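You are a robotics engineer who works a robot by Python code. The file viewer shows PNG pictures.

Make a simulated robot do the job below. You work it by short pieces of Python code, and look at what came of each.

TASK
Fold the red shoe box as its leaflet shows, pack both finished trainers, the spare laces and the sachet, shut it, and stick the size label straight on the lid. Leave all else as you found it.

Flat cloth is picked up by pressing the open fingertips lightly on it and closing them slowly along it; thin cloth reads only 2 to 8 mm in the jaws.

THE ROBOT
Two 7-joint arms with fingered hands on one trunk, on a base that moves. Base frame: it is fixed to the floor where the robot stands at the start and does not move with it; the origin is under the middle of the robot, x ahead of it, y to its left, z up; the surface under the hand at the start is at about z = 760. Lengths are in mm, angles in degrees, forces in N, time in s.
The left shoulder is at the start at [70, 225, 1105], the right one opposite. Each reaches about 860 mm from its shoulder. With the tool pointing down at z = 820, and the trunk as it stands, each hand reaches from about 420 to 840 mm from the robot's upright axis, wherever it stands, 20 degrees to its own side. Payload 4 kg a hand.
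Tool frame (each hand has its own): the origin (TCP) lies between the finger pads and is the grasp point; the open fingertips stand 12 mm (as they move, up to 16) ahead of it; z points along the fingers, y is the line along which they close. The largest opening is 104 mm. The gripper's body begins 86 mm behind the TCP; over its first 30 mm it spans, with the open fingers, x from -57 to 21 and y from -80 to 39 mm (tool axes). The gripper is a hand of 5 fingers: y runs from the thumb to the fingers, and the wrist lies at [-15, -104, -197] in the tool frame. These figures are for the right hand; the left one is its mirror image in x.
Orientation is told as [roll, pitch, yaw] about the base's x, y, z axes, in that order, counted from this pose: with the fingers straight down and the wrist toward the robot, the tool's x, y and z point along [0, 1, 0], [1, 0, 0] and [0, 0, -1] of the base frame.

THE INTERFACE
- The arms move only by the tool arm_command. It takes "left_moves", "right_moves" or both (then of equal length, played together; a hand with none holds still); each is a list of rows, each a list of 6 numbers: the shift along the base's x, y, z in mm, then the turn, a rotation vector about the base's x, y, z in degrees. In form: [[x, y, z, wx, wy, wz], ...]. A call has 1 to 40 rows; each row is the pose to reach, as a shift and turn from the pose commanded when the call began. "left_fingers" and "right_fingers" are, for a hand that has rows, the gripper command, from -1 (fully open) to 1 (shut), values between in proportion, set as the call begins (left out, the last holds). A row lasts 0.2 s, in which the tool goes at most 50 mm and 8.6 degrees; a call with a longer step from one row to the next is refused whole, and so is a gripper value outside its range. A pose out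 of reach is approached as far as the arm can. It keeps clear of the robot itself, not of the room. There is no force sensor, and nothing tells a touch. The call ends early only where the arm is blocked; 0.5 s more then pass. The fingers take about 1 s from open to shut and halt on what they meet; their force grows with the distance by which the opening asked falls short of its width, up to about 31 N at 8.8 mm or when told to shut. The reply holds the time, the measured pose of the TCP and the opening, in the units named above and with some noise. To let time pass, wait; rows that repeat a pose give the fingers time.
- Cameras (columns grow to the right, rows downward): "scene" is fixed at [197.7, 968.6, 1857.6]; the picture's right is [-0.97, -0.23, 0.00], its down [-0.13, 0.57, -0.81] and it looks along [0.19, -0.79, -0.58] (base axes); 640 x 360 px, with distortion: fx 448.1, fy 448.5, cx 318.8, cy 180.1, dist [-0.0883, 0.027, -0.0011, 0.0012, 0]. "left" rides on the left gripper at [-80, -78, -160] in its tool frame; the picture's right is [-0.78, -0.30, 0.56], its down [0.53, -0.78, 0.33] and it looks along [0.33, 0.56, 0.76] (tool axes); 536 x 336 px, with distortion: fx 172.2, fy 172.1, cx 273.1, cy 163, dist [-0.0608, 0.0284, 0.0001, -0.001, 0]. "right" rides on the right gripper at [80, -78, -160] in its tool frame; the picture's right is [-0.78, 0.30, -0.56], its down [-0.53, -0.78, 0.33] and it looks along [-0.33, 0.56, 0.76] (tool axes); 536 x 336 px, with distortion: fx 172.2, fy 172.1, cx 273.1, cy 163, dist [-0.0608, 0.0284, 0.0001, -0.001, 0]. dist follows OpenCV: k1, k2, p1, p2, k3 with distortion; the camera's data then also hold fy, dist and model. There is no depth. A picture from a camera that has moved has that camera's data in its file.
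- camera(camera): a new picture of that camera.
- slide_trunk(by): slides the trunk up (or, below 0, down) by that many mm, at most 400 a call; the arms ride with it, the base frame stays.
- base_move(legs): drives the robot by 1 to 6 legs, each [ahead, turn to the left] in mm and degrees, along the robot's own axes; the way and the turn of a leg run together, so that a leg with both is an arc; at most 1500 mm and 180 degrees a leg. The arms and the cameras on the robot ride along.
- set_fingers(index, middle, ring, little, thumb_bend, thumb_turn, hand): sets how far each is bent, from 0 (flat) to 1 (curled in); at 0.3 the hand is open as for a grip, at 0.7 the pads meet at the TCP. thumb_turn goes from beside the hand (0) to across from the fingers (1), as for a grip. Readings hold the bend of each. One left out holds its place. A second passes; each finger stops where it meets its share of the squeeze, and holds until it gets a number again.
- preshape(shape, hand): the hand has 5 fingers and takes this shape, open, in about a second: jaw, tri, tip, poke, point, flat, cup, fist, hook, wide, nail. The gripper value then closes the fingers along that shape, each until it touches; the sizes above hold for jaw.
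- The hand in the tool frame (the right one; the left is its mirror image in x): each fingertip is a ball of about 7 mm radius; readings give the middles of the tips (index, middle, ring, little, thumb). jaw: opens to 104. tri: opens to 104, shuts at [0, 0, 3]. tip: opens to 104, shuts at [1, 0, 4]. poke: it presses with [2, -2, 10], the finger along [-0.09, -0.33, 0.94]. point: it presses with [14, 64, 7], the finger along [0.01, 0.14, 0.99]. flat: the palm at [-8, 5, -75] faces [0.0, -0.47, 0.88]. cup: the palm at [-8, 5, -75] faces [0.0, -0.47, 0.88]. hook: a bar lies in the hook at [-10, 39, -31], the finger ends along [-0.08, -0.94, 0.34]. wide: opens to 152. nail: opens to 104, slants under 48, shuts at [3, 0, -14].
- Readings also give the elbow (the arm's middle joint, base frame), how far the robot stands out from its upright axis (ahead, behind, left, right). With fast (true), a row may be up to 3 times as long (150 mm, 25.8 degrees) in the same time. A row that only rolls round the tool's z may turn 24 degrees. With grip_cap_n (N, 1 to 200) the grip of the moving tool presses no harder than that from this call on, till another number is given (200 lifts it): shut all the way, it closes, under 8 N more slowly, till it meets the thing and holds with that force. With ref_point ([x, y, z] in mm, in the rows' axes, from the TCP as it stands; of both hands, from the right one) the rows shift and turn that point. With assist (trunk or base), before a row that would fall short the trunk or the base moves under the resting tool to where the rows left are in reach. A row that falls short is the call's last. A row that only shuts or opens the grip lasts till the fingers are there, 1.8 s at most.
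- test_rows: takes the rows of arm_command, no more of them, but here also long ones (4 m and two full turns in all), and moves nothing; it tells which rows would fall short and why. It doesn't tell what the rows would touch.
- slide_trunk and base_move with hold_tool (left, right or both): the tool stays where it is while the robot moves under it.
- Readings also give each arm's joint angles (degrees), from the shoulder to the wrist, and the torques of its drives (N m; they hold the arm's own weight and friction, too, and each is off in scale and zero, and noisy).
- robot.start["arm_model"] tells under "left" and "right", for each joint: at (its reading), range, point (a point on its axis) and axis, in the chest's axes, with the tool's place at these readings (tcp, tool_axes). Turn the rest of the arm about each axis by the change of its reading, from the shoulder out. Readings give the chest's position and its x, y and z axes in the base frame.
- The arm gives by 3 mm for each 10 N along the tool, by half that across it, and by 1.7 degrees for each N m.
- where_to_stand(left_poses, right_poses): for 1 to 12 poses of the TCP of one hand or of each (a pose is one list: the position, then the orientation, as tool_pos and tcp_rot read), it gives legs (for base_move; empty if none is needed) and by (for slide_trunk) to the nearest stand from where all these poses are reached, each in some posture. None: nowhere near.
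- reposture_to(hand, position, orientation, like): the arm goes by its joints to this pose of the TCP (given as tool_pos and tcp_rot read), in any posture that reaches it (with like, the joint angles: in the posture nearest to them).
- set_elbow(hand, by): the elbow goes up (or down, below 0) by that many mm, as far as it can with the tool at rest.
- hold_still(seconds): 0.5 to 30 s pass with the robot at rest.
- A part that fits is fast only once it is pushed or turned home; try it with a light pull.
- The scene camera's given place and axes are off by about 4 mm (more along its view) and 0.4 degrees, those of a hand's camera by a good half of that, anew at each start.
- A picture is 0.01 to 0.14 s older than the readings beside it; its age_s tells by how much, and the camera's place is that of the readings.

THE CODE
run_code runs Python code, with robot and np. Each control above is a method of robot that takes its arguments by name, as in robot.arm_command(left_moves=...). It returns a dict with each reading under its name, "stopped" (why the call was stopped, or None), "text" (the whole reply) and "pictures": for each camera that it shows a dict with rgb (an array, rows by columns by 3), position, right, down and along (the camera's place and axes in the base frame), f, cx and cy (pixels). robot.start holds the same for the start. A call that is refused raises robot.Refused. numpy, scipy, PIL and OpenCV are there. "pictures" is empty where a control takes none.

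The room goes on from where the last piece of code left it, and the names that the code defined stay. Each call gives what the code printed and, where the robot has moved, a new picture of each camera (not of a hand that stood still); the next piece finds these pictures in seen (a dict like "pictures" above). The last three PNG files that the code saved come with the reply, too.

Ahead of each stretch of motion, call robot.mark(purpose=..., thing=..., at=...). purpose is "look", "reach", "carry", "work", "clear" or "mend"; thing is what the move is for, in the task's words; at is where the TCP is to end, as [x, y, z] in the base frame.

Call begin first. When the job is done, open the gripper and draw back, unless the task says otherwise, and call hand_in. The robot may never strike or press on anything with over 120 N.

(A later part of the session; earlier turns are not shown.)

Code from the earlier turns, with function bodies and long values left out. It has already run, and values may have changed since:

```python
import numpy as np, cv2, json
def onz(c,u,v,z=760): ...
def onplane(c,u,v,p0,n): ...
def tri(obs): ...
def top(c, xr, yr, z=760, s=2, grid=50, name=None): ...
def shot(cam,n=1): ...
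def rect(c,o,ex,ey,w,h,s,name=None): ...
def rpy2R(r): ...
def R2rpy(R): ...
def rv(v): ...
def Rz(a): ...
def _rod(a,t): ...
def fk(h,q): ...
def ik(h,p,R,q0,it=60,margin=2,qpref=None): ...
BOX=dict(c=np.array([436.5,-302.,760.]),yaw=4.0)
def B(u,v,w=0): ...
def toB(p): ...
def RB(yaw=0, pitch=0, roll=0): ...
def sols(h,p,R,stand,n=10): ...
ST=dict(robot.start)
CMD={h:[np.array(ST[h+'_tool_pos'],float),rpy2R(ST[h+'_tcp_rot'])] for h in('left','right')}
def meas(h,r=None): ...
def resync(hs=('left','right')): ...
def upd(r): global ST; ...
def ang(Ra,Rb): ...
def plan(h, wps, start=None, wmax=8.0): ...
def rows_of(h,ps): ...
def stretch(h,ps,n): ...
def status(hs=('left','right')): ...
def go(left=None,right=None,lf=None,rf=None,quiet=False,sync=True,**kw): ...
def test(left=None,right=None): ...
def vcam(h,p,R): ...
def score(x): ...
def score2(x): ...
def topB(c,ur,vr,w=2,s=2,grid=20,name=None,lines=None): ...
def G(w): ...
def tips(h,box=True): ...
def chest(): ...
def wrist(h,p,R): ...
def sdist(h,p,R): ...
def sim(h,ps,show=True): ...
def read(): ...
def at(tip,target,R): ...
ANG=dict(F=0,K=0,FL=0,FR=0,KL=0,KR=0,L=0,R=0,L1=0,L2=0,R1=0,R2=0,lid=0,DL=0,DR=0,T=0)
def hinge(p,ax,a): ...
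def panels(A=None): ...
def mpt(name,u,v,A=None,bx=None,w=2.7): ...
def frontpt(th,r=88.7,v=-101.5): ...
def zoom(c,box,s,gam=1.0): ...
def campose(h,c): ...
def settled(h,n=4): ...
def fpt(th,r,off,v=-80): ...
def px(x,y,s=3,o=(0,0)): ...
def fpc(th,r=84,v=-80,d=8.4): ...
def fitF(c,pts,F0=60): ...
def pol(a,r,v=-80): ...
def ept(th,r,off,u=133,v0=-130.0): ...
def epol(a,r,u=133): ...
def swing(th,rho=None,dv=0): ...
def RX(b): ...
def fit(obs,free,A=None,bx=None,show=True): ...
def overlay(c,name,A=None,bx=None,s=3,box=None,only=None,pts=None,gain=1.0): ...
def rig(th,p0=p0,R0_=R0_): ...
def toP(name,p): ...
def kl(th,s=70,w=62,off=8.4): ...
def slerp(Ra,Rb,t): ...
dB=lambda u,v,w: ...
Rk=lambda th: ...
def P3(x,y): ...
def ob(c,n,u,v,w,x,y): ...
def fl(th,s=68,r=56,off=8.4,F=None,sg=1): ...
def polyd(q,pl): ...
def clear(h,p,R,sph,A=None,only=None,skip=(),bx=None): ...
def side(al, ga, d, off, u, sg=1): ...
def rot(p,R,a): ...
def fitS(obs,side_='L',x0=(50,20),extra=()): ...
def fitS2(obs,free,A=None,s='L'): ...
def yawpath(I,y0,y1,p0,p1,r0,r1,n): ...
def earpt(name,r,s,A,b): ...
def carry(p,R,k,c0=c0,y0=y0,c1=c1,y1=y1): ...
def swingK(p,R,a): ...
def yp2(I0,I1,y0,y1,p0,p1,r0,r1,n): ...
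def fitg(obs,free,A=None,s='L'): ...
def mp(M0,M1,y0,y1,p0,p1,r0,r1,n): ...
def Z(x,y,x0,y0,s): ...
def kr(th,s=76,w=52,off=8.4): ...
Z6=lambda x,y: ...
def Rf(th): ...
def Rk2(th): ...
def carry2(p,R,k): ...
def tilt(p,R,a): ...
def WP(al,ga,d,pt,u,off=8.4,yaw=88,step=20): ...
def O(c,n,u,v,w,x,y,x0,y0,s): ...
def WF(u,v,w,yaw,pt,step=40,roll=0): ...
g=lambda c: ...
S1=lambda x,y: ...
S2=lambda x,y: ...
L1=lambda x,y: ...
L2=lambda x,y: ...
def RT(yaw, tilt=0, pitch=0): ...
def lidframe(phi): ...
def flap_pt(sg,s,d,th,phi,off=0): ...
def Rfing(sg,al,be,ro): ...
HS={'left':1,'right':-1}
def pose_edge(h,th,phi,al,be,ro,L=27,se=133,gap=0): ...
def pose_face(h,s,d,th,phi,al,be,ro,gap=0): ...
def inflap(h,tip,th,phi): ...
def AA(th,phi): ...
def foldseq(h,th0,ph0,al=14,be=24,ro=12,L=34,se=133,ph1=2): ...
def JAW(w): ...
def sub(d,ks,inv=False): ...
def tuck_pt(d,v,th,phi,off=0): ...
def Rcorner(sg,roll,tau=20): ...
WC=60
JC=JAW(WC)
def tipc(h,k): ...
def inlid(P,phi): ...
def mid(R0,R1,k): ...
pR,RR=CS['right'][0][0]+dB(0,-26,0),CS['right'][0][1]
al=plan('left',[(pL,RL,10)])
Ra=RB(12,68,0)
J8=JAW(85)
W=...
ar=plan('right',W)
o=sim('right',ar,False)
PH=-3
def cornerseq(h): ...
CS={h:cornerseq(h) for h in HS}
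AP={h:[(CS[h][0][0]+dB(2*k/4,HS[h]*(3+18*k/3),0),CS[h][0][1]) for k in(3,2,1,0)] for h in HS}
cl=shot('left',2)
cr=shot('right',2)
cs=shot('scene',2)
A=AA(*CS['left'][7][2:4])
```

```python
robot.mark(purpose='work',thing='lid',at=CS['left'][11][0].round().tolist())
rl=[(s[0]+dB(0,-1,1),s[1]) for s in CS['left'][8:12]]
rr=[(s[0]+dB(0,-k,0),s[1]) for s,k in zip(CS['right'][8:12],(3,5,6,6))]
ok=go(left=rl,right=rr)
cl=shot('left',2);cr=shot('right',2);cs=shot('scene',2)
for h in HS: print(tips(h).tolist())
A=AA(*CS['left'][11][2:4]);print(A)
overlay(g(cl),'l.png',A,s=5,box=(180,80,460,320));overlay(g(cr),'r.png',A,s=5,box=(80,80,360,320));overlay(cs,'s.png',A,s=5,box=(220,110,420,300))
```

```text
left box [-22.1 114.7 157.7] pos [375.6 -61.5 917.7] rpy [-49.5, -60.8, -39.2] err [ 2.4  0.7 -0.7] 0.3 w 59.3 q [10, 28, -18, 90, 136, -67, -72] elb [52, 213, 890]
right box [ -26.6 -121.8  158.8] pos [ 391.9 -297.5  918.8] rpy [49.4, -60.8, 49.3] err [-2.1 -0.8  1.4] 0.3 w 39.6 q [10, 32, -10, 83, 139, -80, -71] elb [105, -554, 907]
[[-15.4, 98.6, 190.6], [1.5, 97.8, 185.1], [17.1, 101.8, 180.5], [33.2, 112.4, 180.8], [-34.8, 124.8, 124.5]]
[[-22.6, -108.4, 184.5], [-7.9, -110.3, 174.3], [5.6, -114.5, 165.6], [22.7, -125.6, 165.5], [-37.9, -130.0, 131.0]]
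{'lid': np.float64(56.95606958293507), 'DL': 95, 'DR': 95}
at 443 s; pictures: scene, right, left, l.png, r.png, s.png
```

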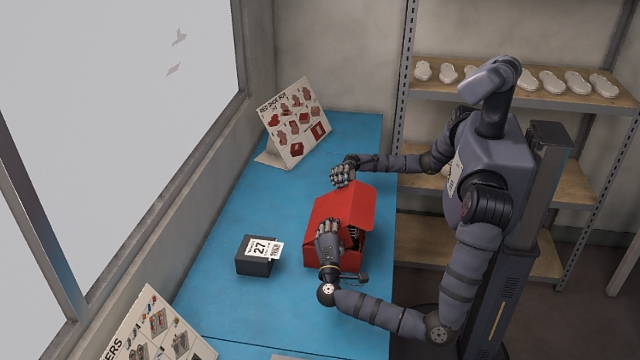

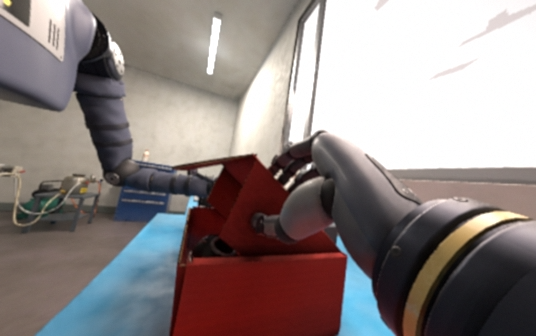

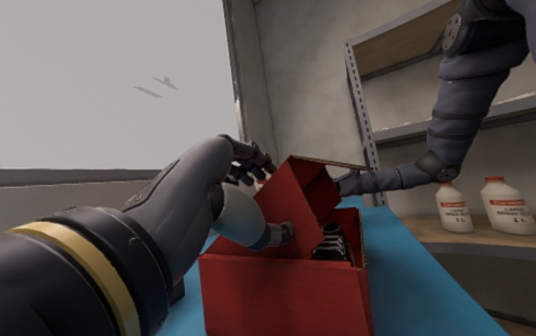

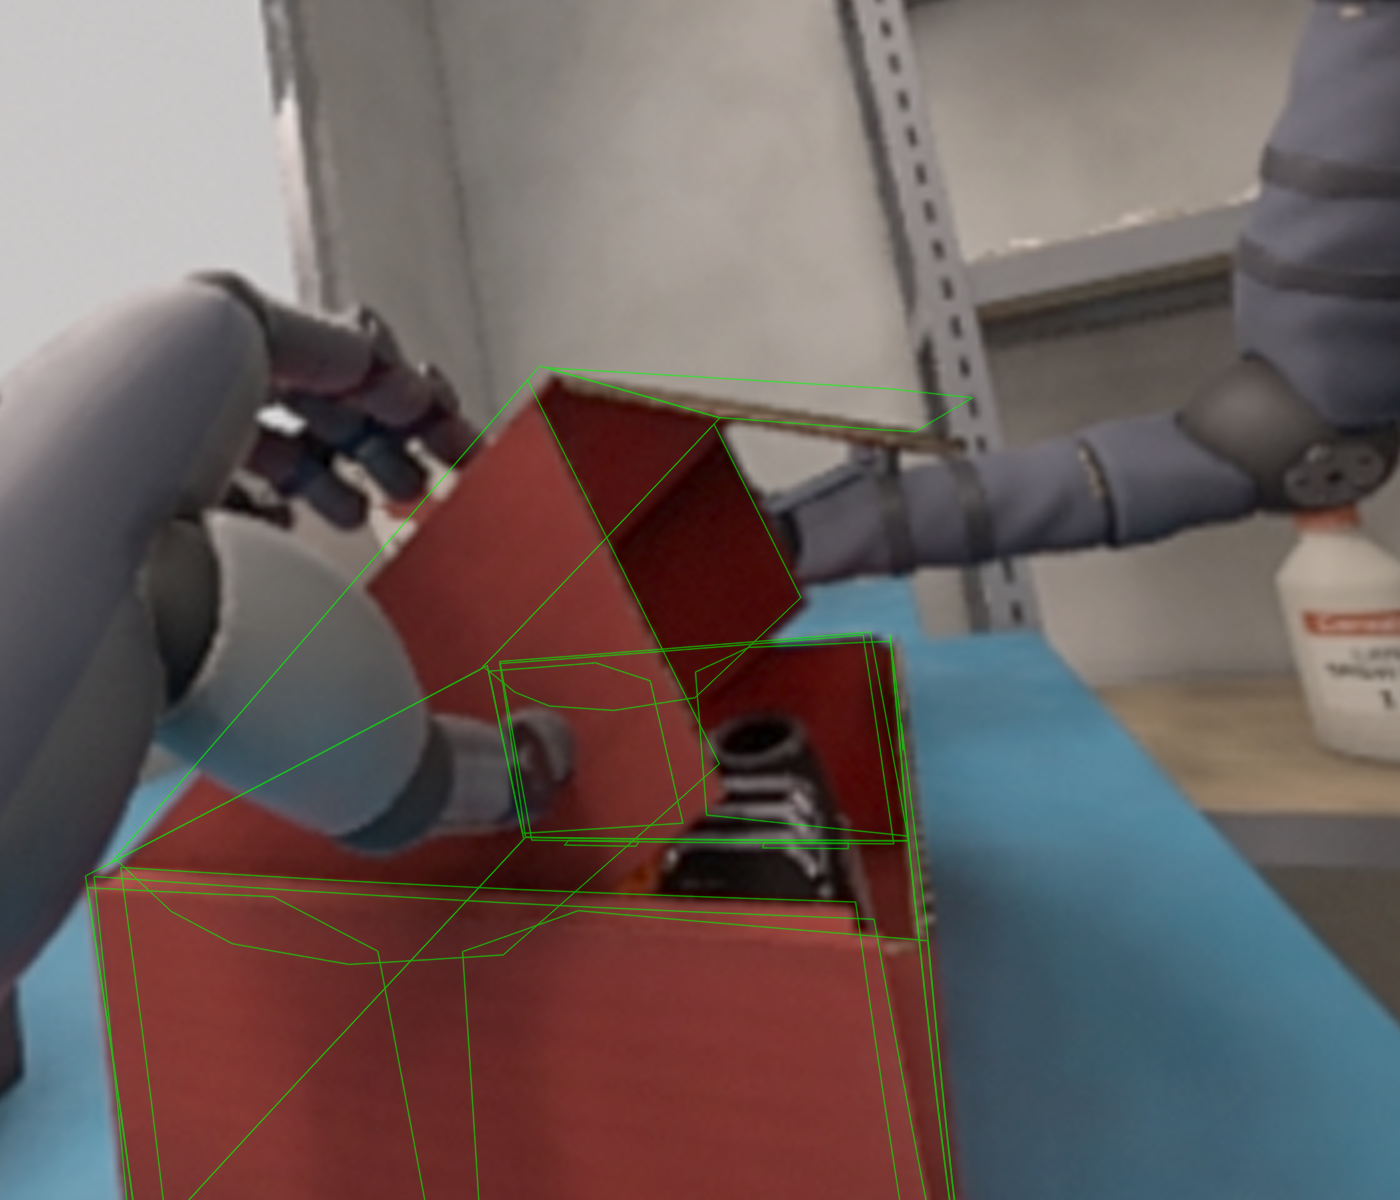

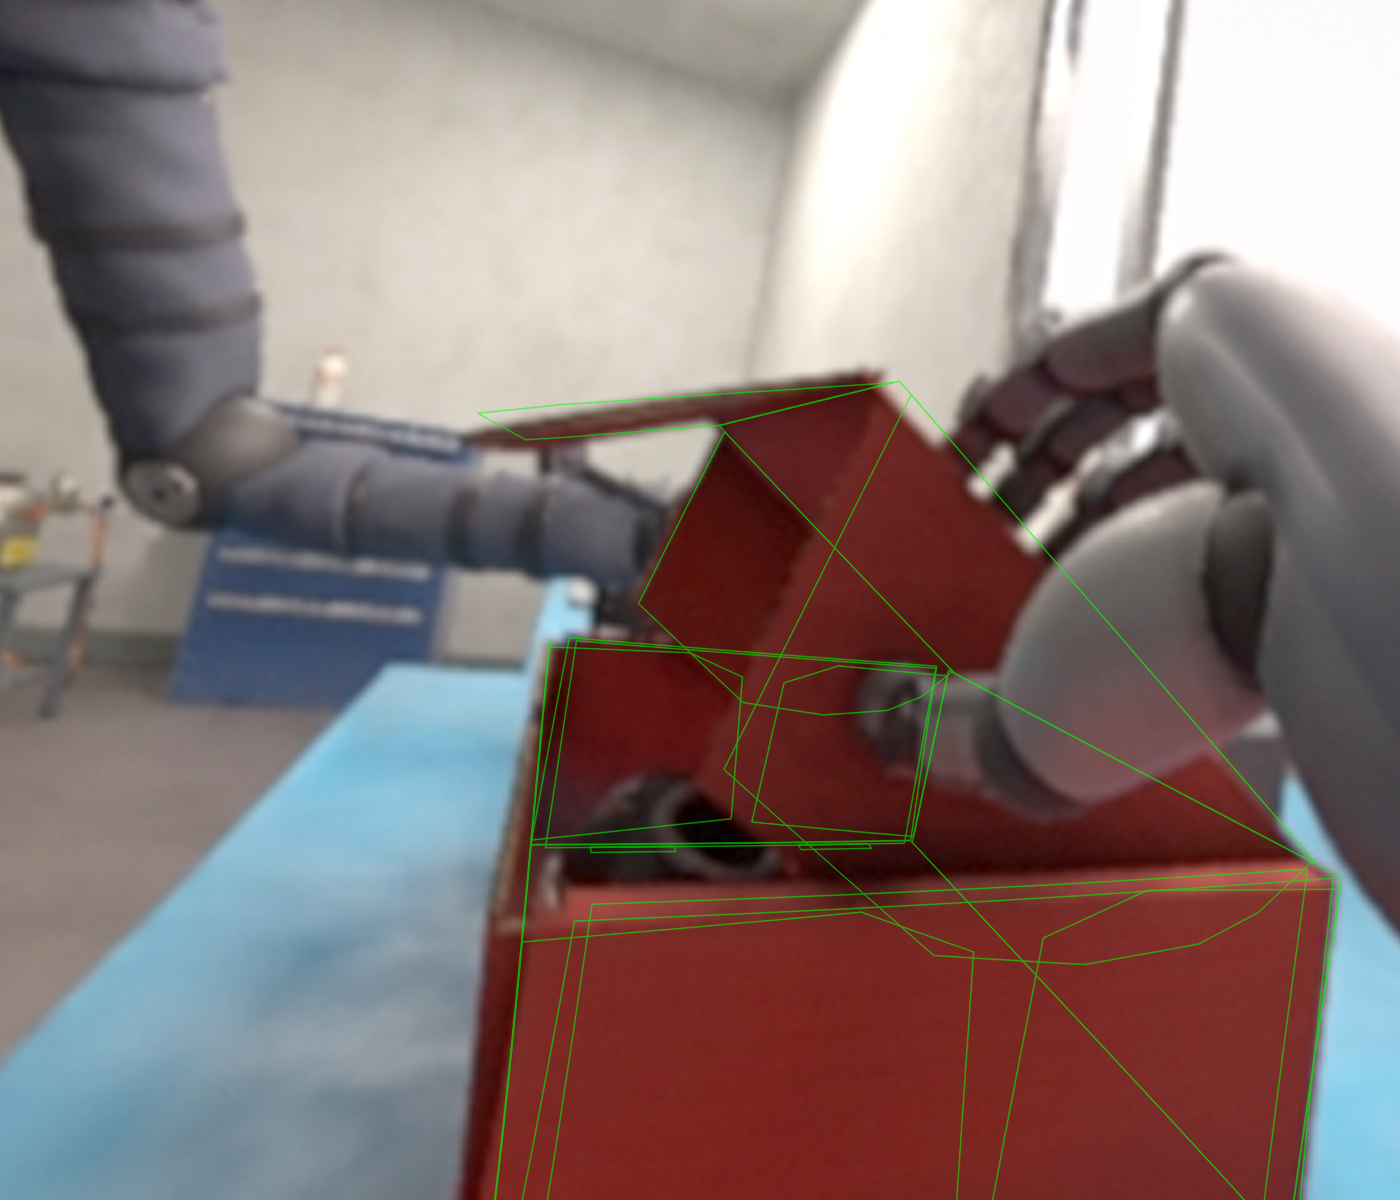

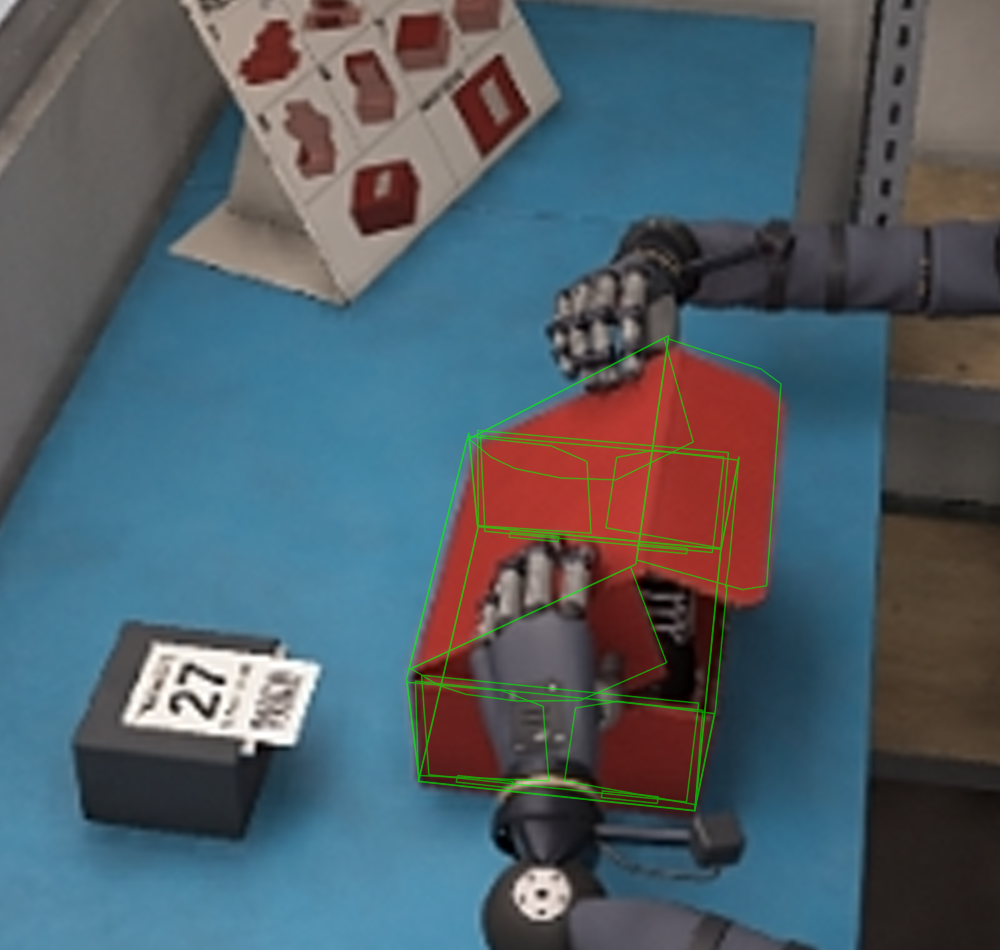

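```python
obs=[O(cl,'lid',362,124,1.4,556,383,180,80,5),O(cl,'lid',362,-122,1.4,720,424,180,80,5),O(cl,'F',-183,130.5,1.4,932,946,180,80,5),O(cl,'F',-183,-130.5,1.4,900,645,180,80,5),O(cl,'DL',328,204,1.4,722,796,180,80,5),O(cl,'DR',328,-204,1.4,806,606,180,80,5),
O(cl,'K',183,130.5,0,92,876,180,80,5),O(cl,'T',440,108,1.4,962,444,180,80,5),
O(cr,'lid',362,-124,1.4,878,378,80,80,5),O(cr,'lid',362,122,1.4,722,428,80,80,5),O(cr,'F',-183,-130.5,1.4,497,925,80,80,5),O(cr,'F',-183,130.5,1.4,545,650,80,80,5),O(cr,'DR',328,-204,1.4,697,778,80,80,5),O(cr,'DL',328,204,1.4,634,606,80,80,5),O(cr,'K',183,-130.5,0,1338,880,80,80,5),O(cr,'T',440,-108,1.4,465,441,80,80,5),
O(cs,'base',93.4,134.4,0,422,787,220,110,5),O(cs,'lid',362,-122,0,672,345,220,110,5)]
A1,b1=fit(obs,['u','v','yaw','F','K','lid','DL','DR','T'],A={'lid':58,'DL':93,'DR':93,'T':55})
BOX.update(b1);ANG.update(A1);PH=ANG['lid']+ANG['K']-90;print(PH)
print(lidframe(PH)[0],tuck_pt(0,0,ANG['T'],PH),tuck_pt(80,0,ANG['T'],PH),(panels()['F'][0]@[-183,50,2.8,1])[:3])
for h in HS: print(h,[inlid(B(*t),PH).round(1).tolist() for t in tips(h)])
overlay(g(cl),'l.png',s=5,box=(180,80,460,320));overlay(g(cr),'r.png',s=5,box=(80,80,360,320))
```

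```text
{'u': 2.9, 'v': 0.3, 'yaw': -0.7, 'F': 81.4, 'K': 89.3, 'lid': 55.0, 'DL': 90.1, 'DR': 97.2, 'T': 54.9} c [ 410.6 -173.3  760. ] yaw 4.3 res [-1.3 -1.6  2.6 -0.6  0.5 -3.   0.1 -1.9  0.   0.1  0.8 -0.3 -1.3 -0.6
  0.1 -1.7 -1.1  2.  -2.3  0.4 -0.3 -0.1  0.4 -1.9  0.4 -0.2 -0.4  0.4
 -0.1 -0.3  1.6  1.5 -2.6 -1.   0.7 -1.3]
54.24955860485355
[93.12647903  0.         92.39302745] [-52.14445807   0.         196.97483674] [-127.73309912    0.          170.77641418] [-104.16314542   50.           91.59433404]
left [[148.9, 98.1, 13.8], [131.9, 97.5, 19.3], [116.6, 101.7, 24.6], [103.9, 112.4, 34.2], [126.2, 124.0, -51.3]]
right [[149.0, -109.0, 6.2], [131.1, -110.7, 6.6], [115.0, -114.7, 7.4], [101.0, -125.6, 17.4], [129.9, -130.8, -46.0]]
at 443 s; pictures: l.png, r.png
```

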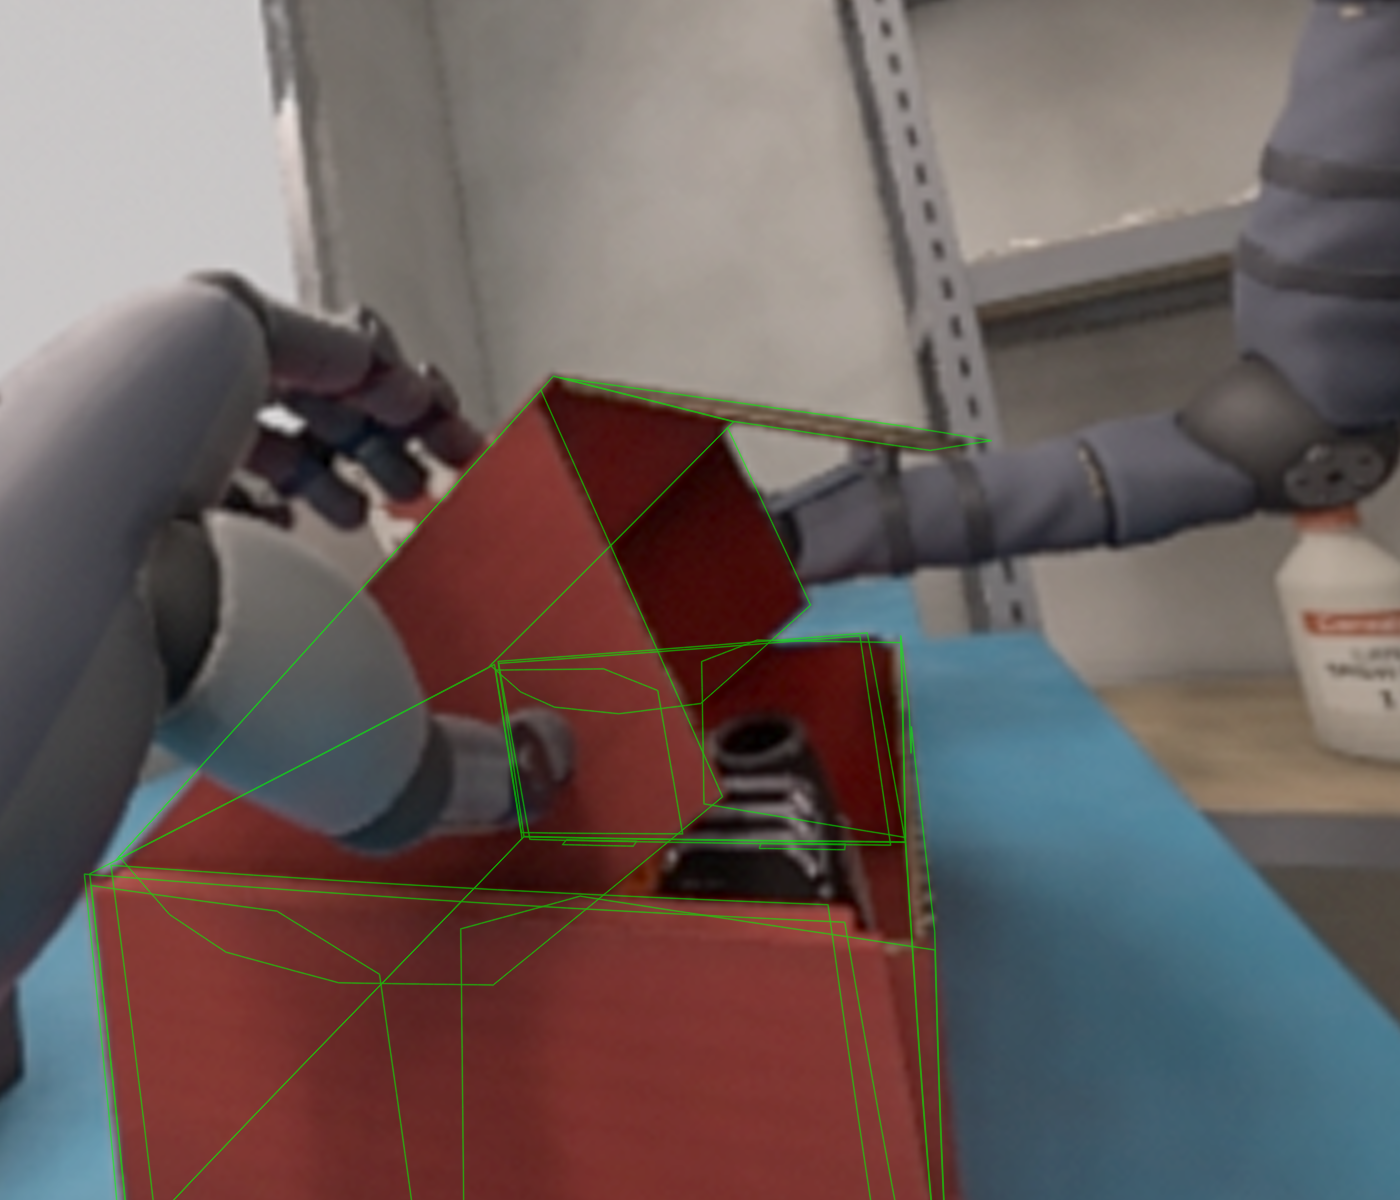

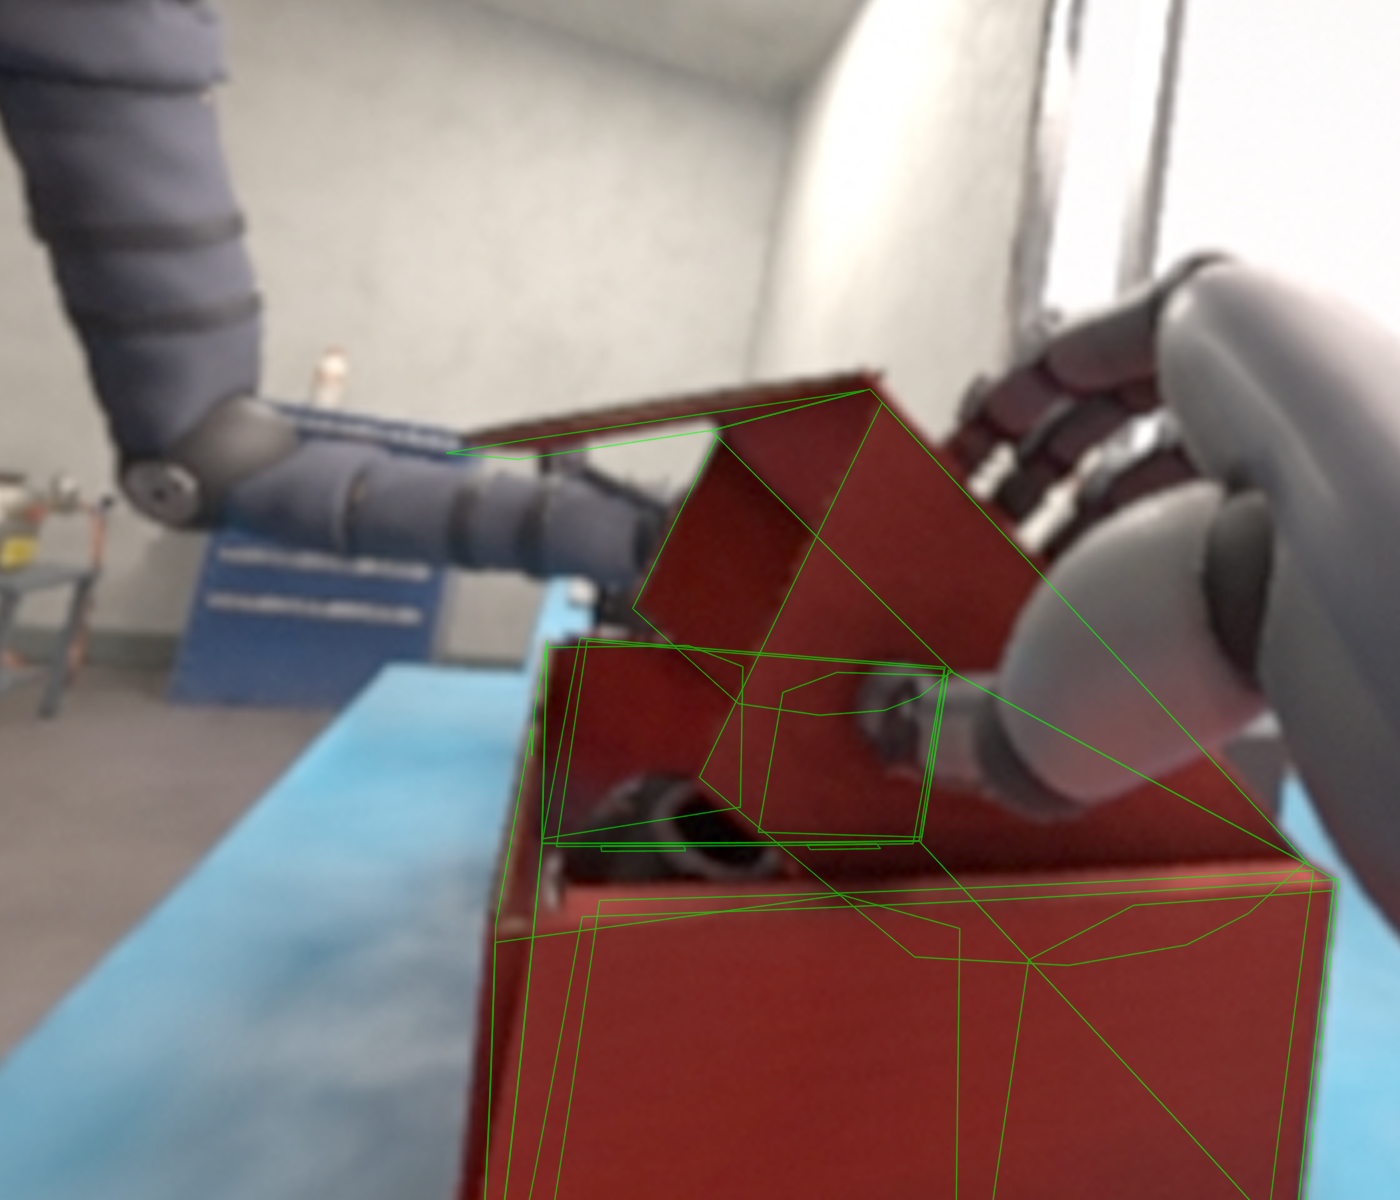

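```python
from scipy.optimize import brentq
WT=50;JT=JAW(WT);IT=np.array([-6,WT/2+6.5,4.2]);TT=np.array([0,-WT/2-8,3.3]);YT=-18
def tuckpose(th,phi,d,pitch):
    R=RB(YT,pitch,0);return at(TT,B(*tuck_pt(d,35,th,phi,8.6)),R),R
TK=[]
for th,phi,d,hov in[(55,PH,44,None),(66,PH+.5,44,None),(77,PH+1.5,44,None),(87,PH+3,44,2),(95,60,44,0),(98,64,43,0),(97,68,41,0),(95,72,38,0)]:
    if hov is None: pt={55:14,66:17,77:22}[th]
    else: pt=brentq(lambda x:inlid(tuckpose(th,phi,d,x)[0]+tuckpose(th,phi,d,x)[1]@IT,phi)[2]-8.6-hov,-10,60)
    p,R=tuckpose(th,phi,d,pt);TK.append((p,R,th,phi));A={'lid':phi+90-ANG['K'],'T':th}
    print(th,round(phi),round(pt),'tip',tuck_pt(80,0,th,phi).round(),'thumb',toB(p+R@TT).round(),'idx',inlid(p+R@IT,phi).round(),clear('left',p,R,sub(JT,('tt','it'),True),A),wrist('left',p,R).round(),round(sdist('left',p,R)))
p0,R0=CMD['left'];p1,R1=TK[0][:2]
W=[(p0+dB(-3,22,8),R0,22),(B(-42,150,215),mid(R0,R1,.35),35),(B(-62,95,245),mid(R0,R1,.75),35),(p1+dB(-3,4,14),R1,30)]
al=plan('left',W)
print(len(al),[clear('left',p,R,JC) for p,R in al],[round(sdist('left',p,R)) for p,R in al])
test(left=al+[s[:2] for s in TK]);sim('left',al+[s[:2] for s in TK]);
```

```text
55 54 14 tip [-128.    0.  171.] thumb [-97.  35. 191.] idx [173.  10.  15.] (9, 'mt', 'lid') [ 201. -103. 1128.] 271
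66 55 17 tip [-122.    0.  155.] thumb [-95.  35. 181.] idx [169.  10.  11.] (5, 'mt', 'lid') [ 193. -101. 1111.] 268
77 56 22 tip [-114.    0.  139.] thumb [-93.  35. 170.] idx [165.  11.   9.] (3, 'mt', 'lid') [ 181.  -97. 1089.] 264
87 57 29 tip [-104.    0.  124.] thumb [-90.  35. 159.] idx [163.  12.  11.] (5, 'mt', 'lid') [ 166.  -93. 1058.] 263
95 60 30 tip [-96.   0. 109.] thumb [-88.  35. 146.] idx [155.  12.   9.] (2, 'mt', 'lid') [ 166.  -92. 1043.] 270
98 64 32 tip [-92.   0.  95.] thumb [-89.  35. 133.] idx [151.  12.   9.] (2, 'mt', 'lid') [ 160.  -91. 1024.] 276
97 68 33 tip [-94.   0.  82.] thumb [-92.  35. 122.] idx [149.  12.   9.] (2, 'mt', 'lid') [ 157.  -91. 1013.] 281
95 72 32 tip [-95.   0.  70.] thumb [-94.  35. 113.] idx [146.  12.   9.] (1, 'mt', 'lid') [ 156.  -92. 1006.] 285
14 [(5, 'tt', 'DL'), (10, 'it', 'DL'), (18, 'it', 'DL'), (26, 'it', 'DL'), (31, 'tt', 'DL'), (37, 'tt', 'DL'), (29, 'tt', 'lid'), (22, 'tt', 'T'), (20, 'tt', 'T'), (25, 'tt', 'T'), (34, 'tt', 'T'), (28, 'tt', 'T'), (22, 'tt', 'T'), (16, 'tt', 'T')] [478, 476, 441, 407, 373, 339, 308, 279, 253, 234, 221, 224, 239, 264]
left hand would fall short: row 11, 12, 13, 14, 15, 16, 17, 18, 19, 20 (row 11: joint 4 at its end (1 is at the shoulder); short by 15.0 mm and 7.0 degrees; another posture of the arm reaches the last pose; with assist the robot looks for a place from which the rows are in reach)
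left fingertips at the last pose, as now bent (base frame): [[371.0, -165.0, 908.0], [376.0, -149.0, 909.0], [378.0, -132.0, 912.0], [377.0, -116.0, 923.0], [311.0, -145.0, 870.0]]
(478, 0, [10, 29, -17, 91, 136, -68, -72], [48, 219, 896])
(441, 0, [6, 35, -15, 100, 134, -59, -66], [26, 247, 910])
(373, 0, [3, 47, -16, 116, 124, -40, -51], [5, 299, 951])
(308, 0, [15, 65, -33, 130, 95, -17, -14], [24, 358, 1039])
(253, 0, [17, 55, -30, 141, 47, -41, 34], [46, 332, 999])
(221, 11, [25, 34, -29, 144, 37, -77, 36], [113, 248, 936])
(239, 0, [30, 15, -46, 143, 8, -102, 39], [157, 147, 908])
(271, 0, [32, 10, -55, 137, -1, -108, 42], [170, 114, 908])
(264, 0, [27, 16, -61, 139, -11, -97, 46], [142, 145, 898])
(270, 0, [22, 22, -66, 138, -24, -84, 52], [110, 174, 893])
(281, 0, [19, 24, -69, 135, -30, -78, 56], [90, 187, 891])
(285, 0, [18, 24, -69, 135, -31, -78, 57], [86, 188, 890])
at 443 s; pictures: scene
```

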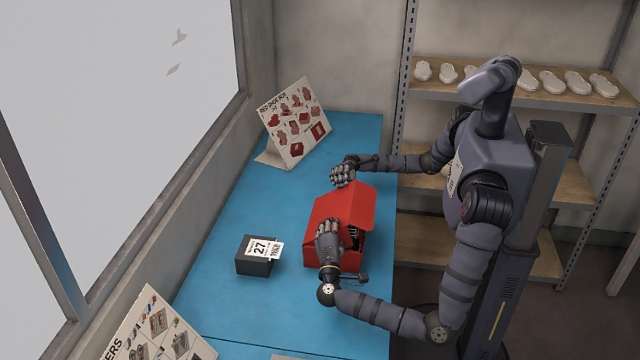

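```python
WT=60;JT=JAW(WT);TT=np.array([0,-WT/2-8,3.3])
FING=[k for k in JT if k[0] in 'imrl' and len(k)==2]
def Rside(pitch,tilt=72): return RB(0,pitch,0)@rv([0,-tilt,0])
print((Rz(BOX['yaw']).T@Rside(30)).round(2))
def tuckpose(th,phi,d,pitch,v=84):
    R=Rside(pitch);return at(TT,B(*tuck_pt(d,v,th,phi,8.8)),R),R
def fgap(p,R,phi):
    o=[]
    for k in FING:
        x,y,z,r=JT[k];q=inlid(p+R@[-x,y,z],phi)
        if q[1]<126: o.append((q[2]-r-1.4,k,q.round().tolist()))
    return min(o)
TK=[]
for th,phi,d,hov in[(55,PH,46,5),(66,PH+.5,46,4),(77,PH+1.5,46,3),(87,PH+3,46,1.5),(95,60,45,0),(98,64,43,0),(97,68,41,0),(95,72,38,0)]:
    pt=brentq(lambda x:fgap(*tuckpose(th,phi,d,x),phi)[0]-hov,0,75)
    p,R=tuckpose(th,phi,d,pt);TK.append((p,R,th,phi));A={'lid':phi+90-ANG['K'],'T':th}
    print(th,round(phi),round(pt),'thumb',toB(p+R@TT).round(),fgap(p,R,phi)[1:],clear('left',p,R,sub(JT,FING+['tt'],True),A),clear('left',p,R,sub(JT,FING),A,skip=('lid',)),wrist('left',p,R).round(),round(sdist('left',p,R)))
p0,R0=CMD['left'];p1,R1=TK[0][:2]
W=[(p0+dB(-4,26,8),R0,26),(B(-52,146,205),mid(R0,R1,.7),30),(p1+dB(-3,30,16),R1,30),(p1+dB(-2,4,10),R1,26)]
al=plan('left',W)
print(len(al),[clear('left',p,R,JC) for p,R in al],[round(sdist('left',p,R)) for p,R in al])
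test(left=al+[s[:2] for s in TK]);sim('left',al+[s[:2] for s in TK]);
```

```text
[[ 0.48  0.87  0.15]
 [ 0.31 -0.   -0.95]
 [-0.82  0.5  -0.27]]
55 54 23 thumb [-98.  84. 190.] ('lt', [144.0, 116.0, 13.0]) (5, 'ti', 'T') (6, 'lt', 'DL') [212.  92. 968.] 308
66 55 28 thumb [-97.  84. 180.] ('lt', [140.0, 116.0, 12.0]) (6, 'ti', 'T') (6, 'lt', 'DL') [212.  92. 951.] 320
77 56 32 thumb [-95.  84. 168.] ('lt', [135.0, 116.0, 11.0]) (6, 'ti', 'T') (5, 'lt', 'DL') [214.  92. 934.] 333
87 57 34 thumb [-91.  84. 157.] ('lt', [129.0, 116.0, 10.0]) (7, 'ti', 'T') (3, 'lt', 'DL') [217.  92. 919.] 347
95 60 36 thumb [-89.  84. 145.] ('lt', [121.0, 116.0, 8.0]) (7, 'ti', 'T') (2, 'lt', 'DL') [219.  92. 905.] 359
98 64 38 thumb [-89.  84. 133.] ('lt', [117.0, 116.0, 8.0]) (7, 'ti', 'T') (2, 'lt', 'DL') [219.  92. 889.] 371
97 68 40 thumb [-92.  84. 122.] ('lt', [117.0, 116.0, 8.0]) (7, 'ti', 'T') (2, 'lt', 'DL') [217.  92. 876.] 380
95 72 42 thumb [-94.  84. 113.] ('lt', [116.0, 116.0, 8.0]) (7, 'ti', 'T') (2, 'lt', 'DL') [214.  92. 864.] 388
11 [(7, 'tt', 'DL'), (9, 'it', 'DL'), (15, 'it', 'DL'), (20, 'tt', 'DL'), (21, 'tt', 'DL'), (25, 'tt', 'DL'), (23, 'tt', 'T'), (10, 'tt', 'T'), (17, 'tt', 'T'), (14, 'tt', 'T'), (11, 'tt', 'T')] [478, 476, 455, 433, 410, 386, 362, 329, 298, 298, 300]
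every row is in reach
left fingertips at the last pose, as now bent (base frame): [[363.0, -95.0, 926.0], [374.0, -89.0, 914.0], [383.0, -79.0, 903.0], [391.0, -63.0, 896.0], [311.0, -96.0, 873.0]]
(478, 0, [9, 29, -17, 91, 137, -68, -72], [47, 220, 896])
(455, 0, [5, 32, -15, 97, 138, -62, -66], [23, 235, 901])
(410, 0, [-2, 37, -13, 108, 137, -47, -55], [-14, 254, 912])
(362, 0, [-8, 43, -13, 118, 136, -30, -42], [-41, 283, 938])
(298, 0, [-2, 58, -31, 132, 131, 1, -25], [-18, 336, 997])
(300, 0, [7, 57, -43, 132, 131, 7, -27], [9, 332, 992])
(320, 0, [-3, 47, -32, 127, 123, -2, -29], [-22, 296, 948])
(347, 0, [-12, 33, -20, 122, 120, -17, -40], [-60, 231, 902])
(371, 0, [-15, 25, -15, 117, 122, -27, -50], [-76, 190, 884])
(388, 0, [-17, 20, -12, 113, 125, -34, -59], [-88, 162, 876])
(388, 0, [-17, 20, -12, 113, 125, -34, -59], [-88, 162, 876])
at 443 s; pictures: scene
```

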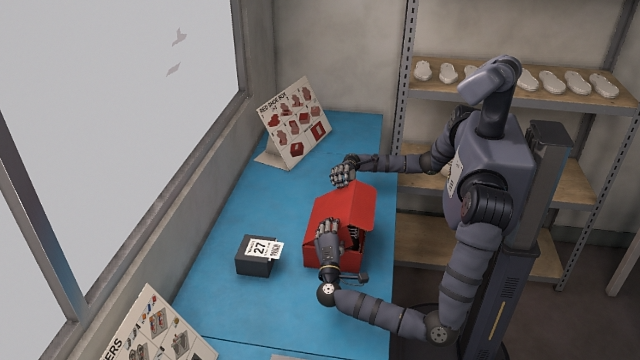

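```python
VT=70
TK=[]
for th,phi,d,hov in[(55,PH,46,5),(66,PH+.5,46,4),(77,PH+1.5,46,3),(87,PH+3,46,1.5),(96,60,45,0),(99,64,43,0),(98,68,41,0),(96,72,38,0)]:
    pt=brentq(lambda x:fgap(*tuckpose(th,phi,d,x,VT),phi)[0]-hov,0,75)
    p,R=tuckpose(th,phi,d,pt,VT);TK.append((p,R,th,phi));A={'lid':phi+90-ANG['K'],'T':th}
    print(th,round(phi),round(pt),fgap(p,R,phi)[1:],clear('left',p,R,sub(JT,FING+['tt'],True),A))
p0,R0=CMD['left'];p1,R1=TK[0][:2]
W=[(p0+dB(-4,26,8),R0,26),(B(-52,148,208),mid(R0,R1,.7),30),(p1+dB(-3,42,18),R1,32),(p1+dB(-2,5,10),R1,26)]
al=plan('left',W);c=[clear('left',p,R,JC)[0] for p,R in al];print(c);assert min(c)>=6
robot.mark(purpose='reach',thing='tuck of the lid',at=p1.round().tolist())
ok=go(left=al)
cl=shot('left',2);cr=shot('right',2);cs=shot('scene',2)
for h in HS: print(tips(h).tolist())
overlay(g(cl),'l.png',s=5,box=(180,80,460,320));overlay(g(cr),'r.png',s=5,box=(80,80,360,320));overlay(cs,'s.png',s=5,box=(220,110,420,300))
```

```text
55 54 23 ('lt', [144.0, 102.0, 13.0]) (5, 'ti', 'T')
66 55 28 ('lt', [140.0, 102.0, 12.0]) (6, 'ti', 'T')
77 56 32 ('lt', [135.0, 102.0, 11.0]) (6, 'ti', 'T')
87 57 34 ('lt', [129.0, 102.0, 10.0]) (7, 'ti', 'T')
96 60 36 ('lt', [120.0, 102.0, 8.0]) (7, 'ti', 'T')
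99 64 38 ('lt', [117.0, 102.0, 8.0]) (7, 'ti', 'T')
98 68 40 ('lt', [116.0, 102.0, 8.0]) (7, 'ti', 'T')
96 72 42 ('lt', [116.0, 102.0, 8.0]) (7, 'ti', 'T')
[7, 9, 15, 20, 23, 27, 25, 11, 19, 15, 11]
left box [-65.2  81.  214.5] pos [339.5 -97.4 974.5] rpy [-71.9, -22.7, 4.5] err [ 0.7  2.9 -1.4] 0.3 w 60.4 q [10, 57, -48, 132, 131, 10, -26] elb [20, 329, 994]
[[-33.2, 75.5, 232.7], [-25.4, 80.7, 217.6], [-19.9, 89.8, 204.7], [-13.8, 105.8, 196.0], [-100.8, 77.4, 198.6]]
[[-24.3, -109.2, 184.8], [-9.5, -110.9, 174.6], [3.9, -114.8, 165.9], [21.2, -125.6, 165.7], [-39.3, -131.0, 131.3]]
at 446 s; pictures: scene, left, l.png, r.png, s.png
```

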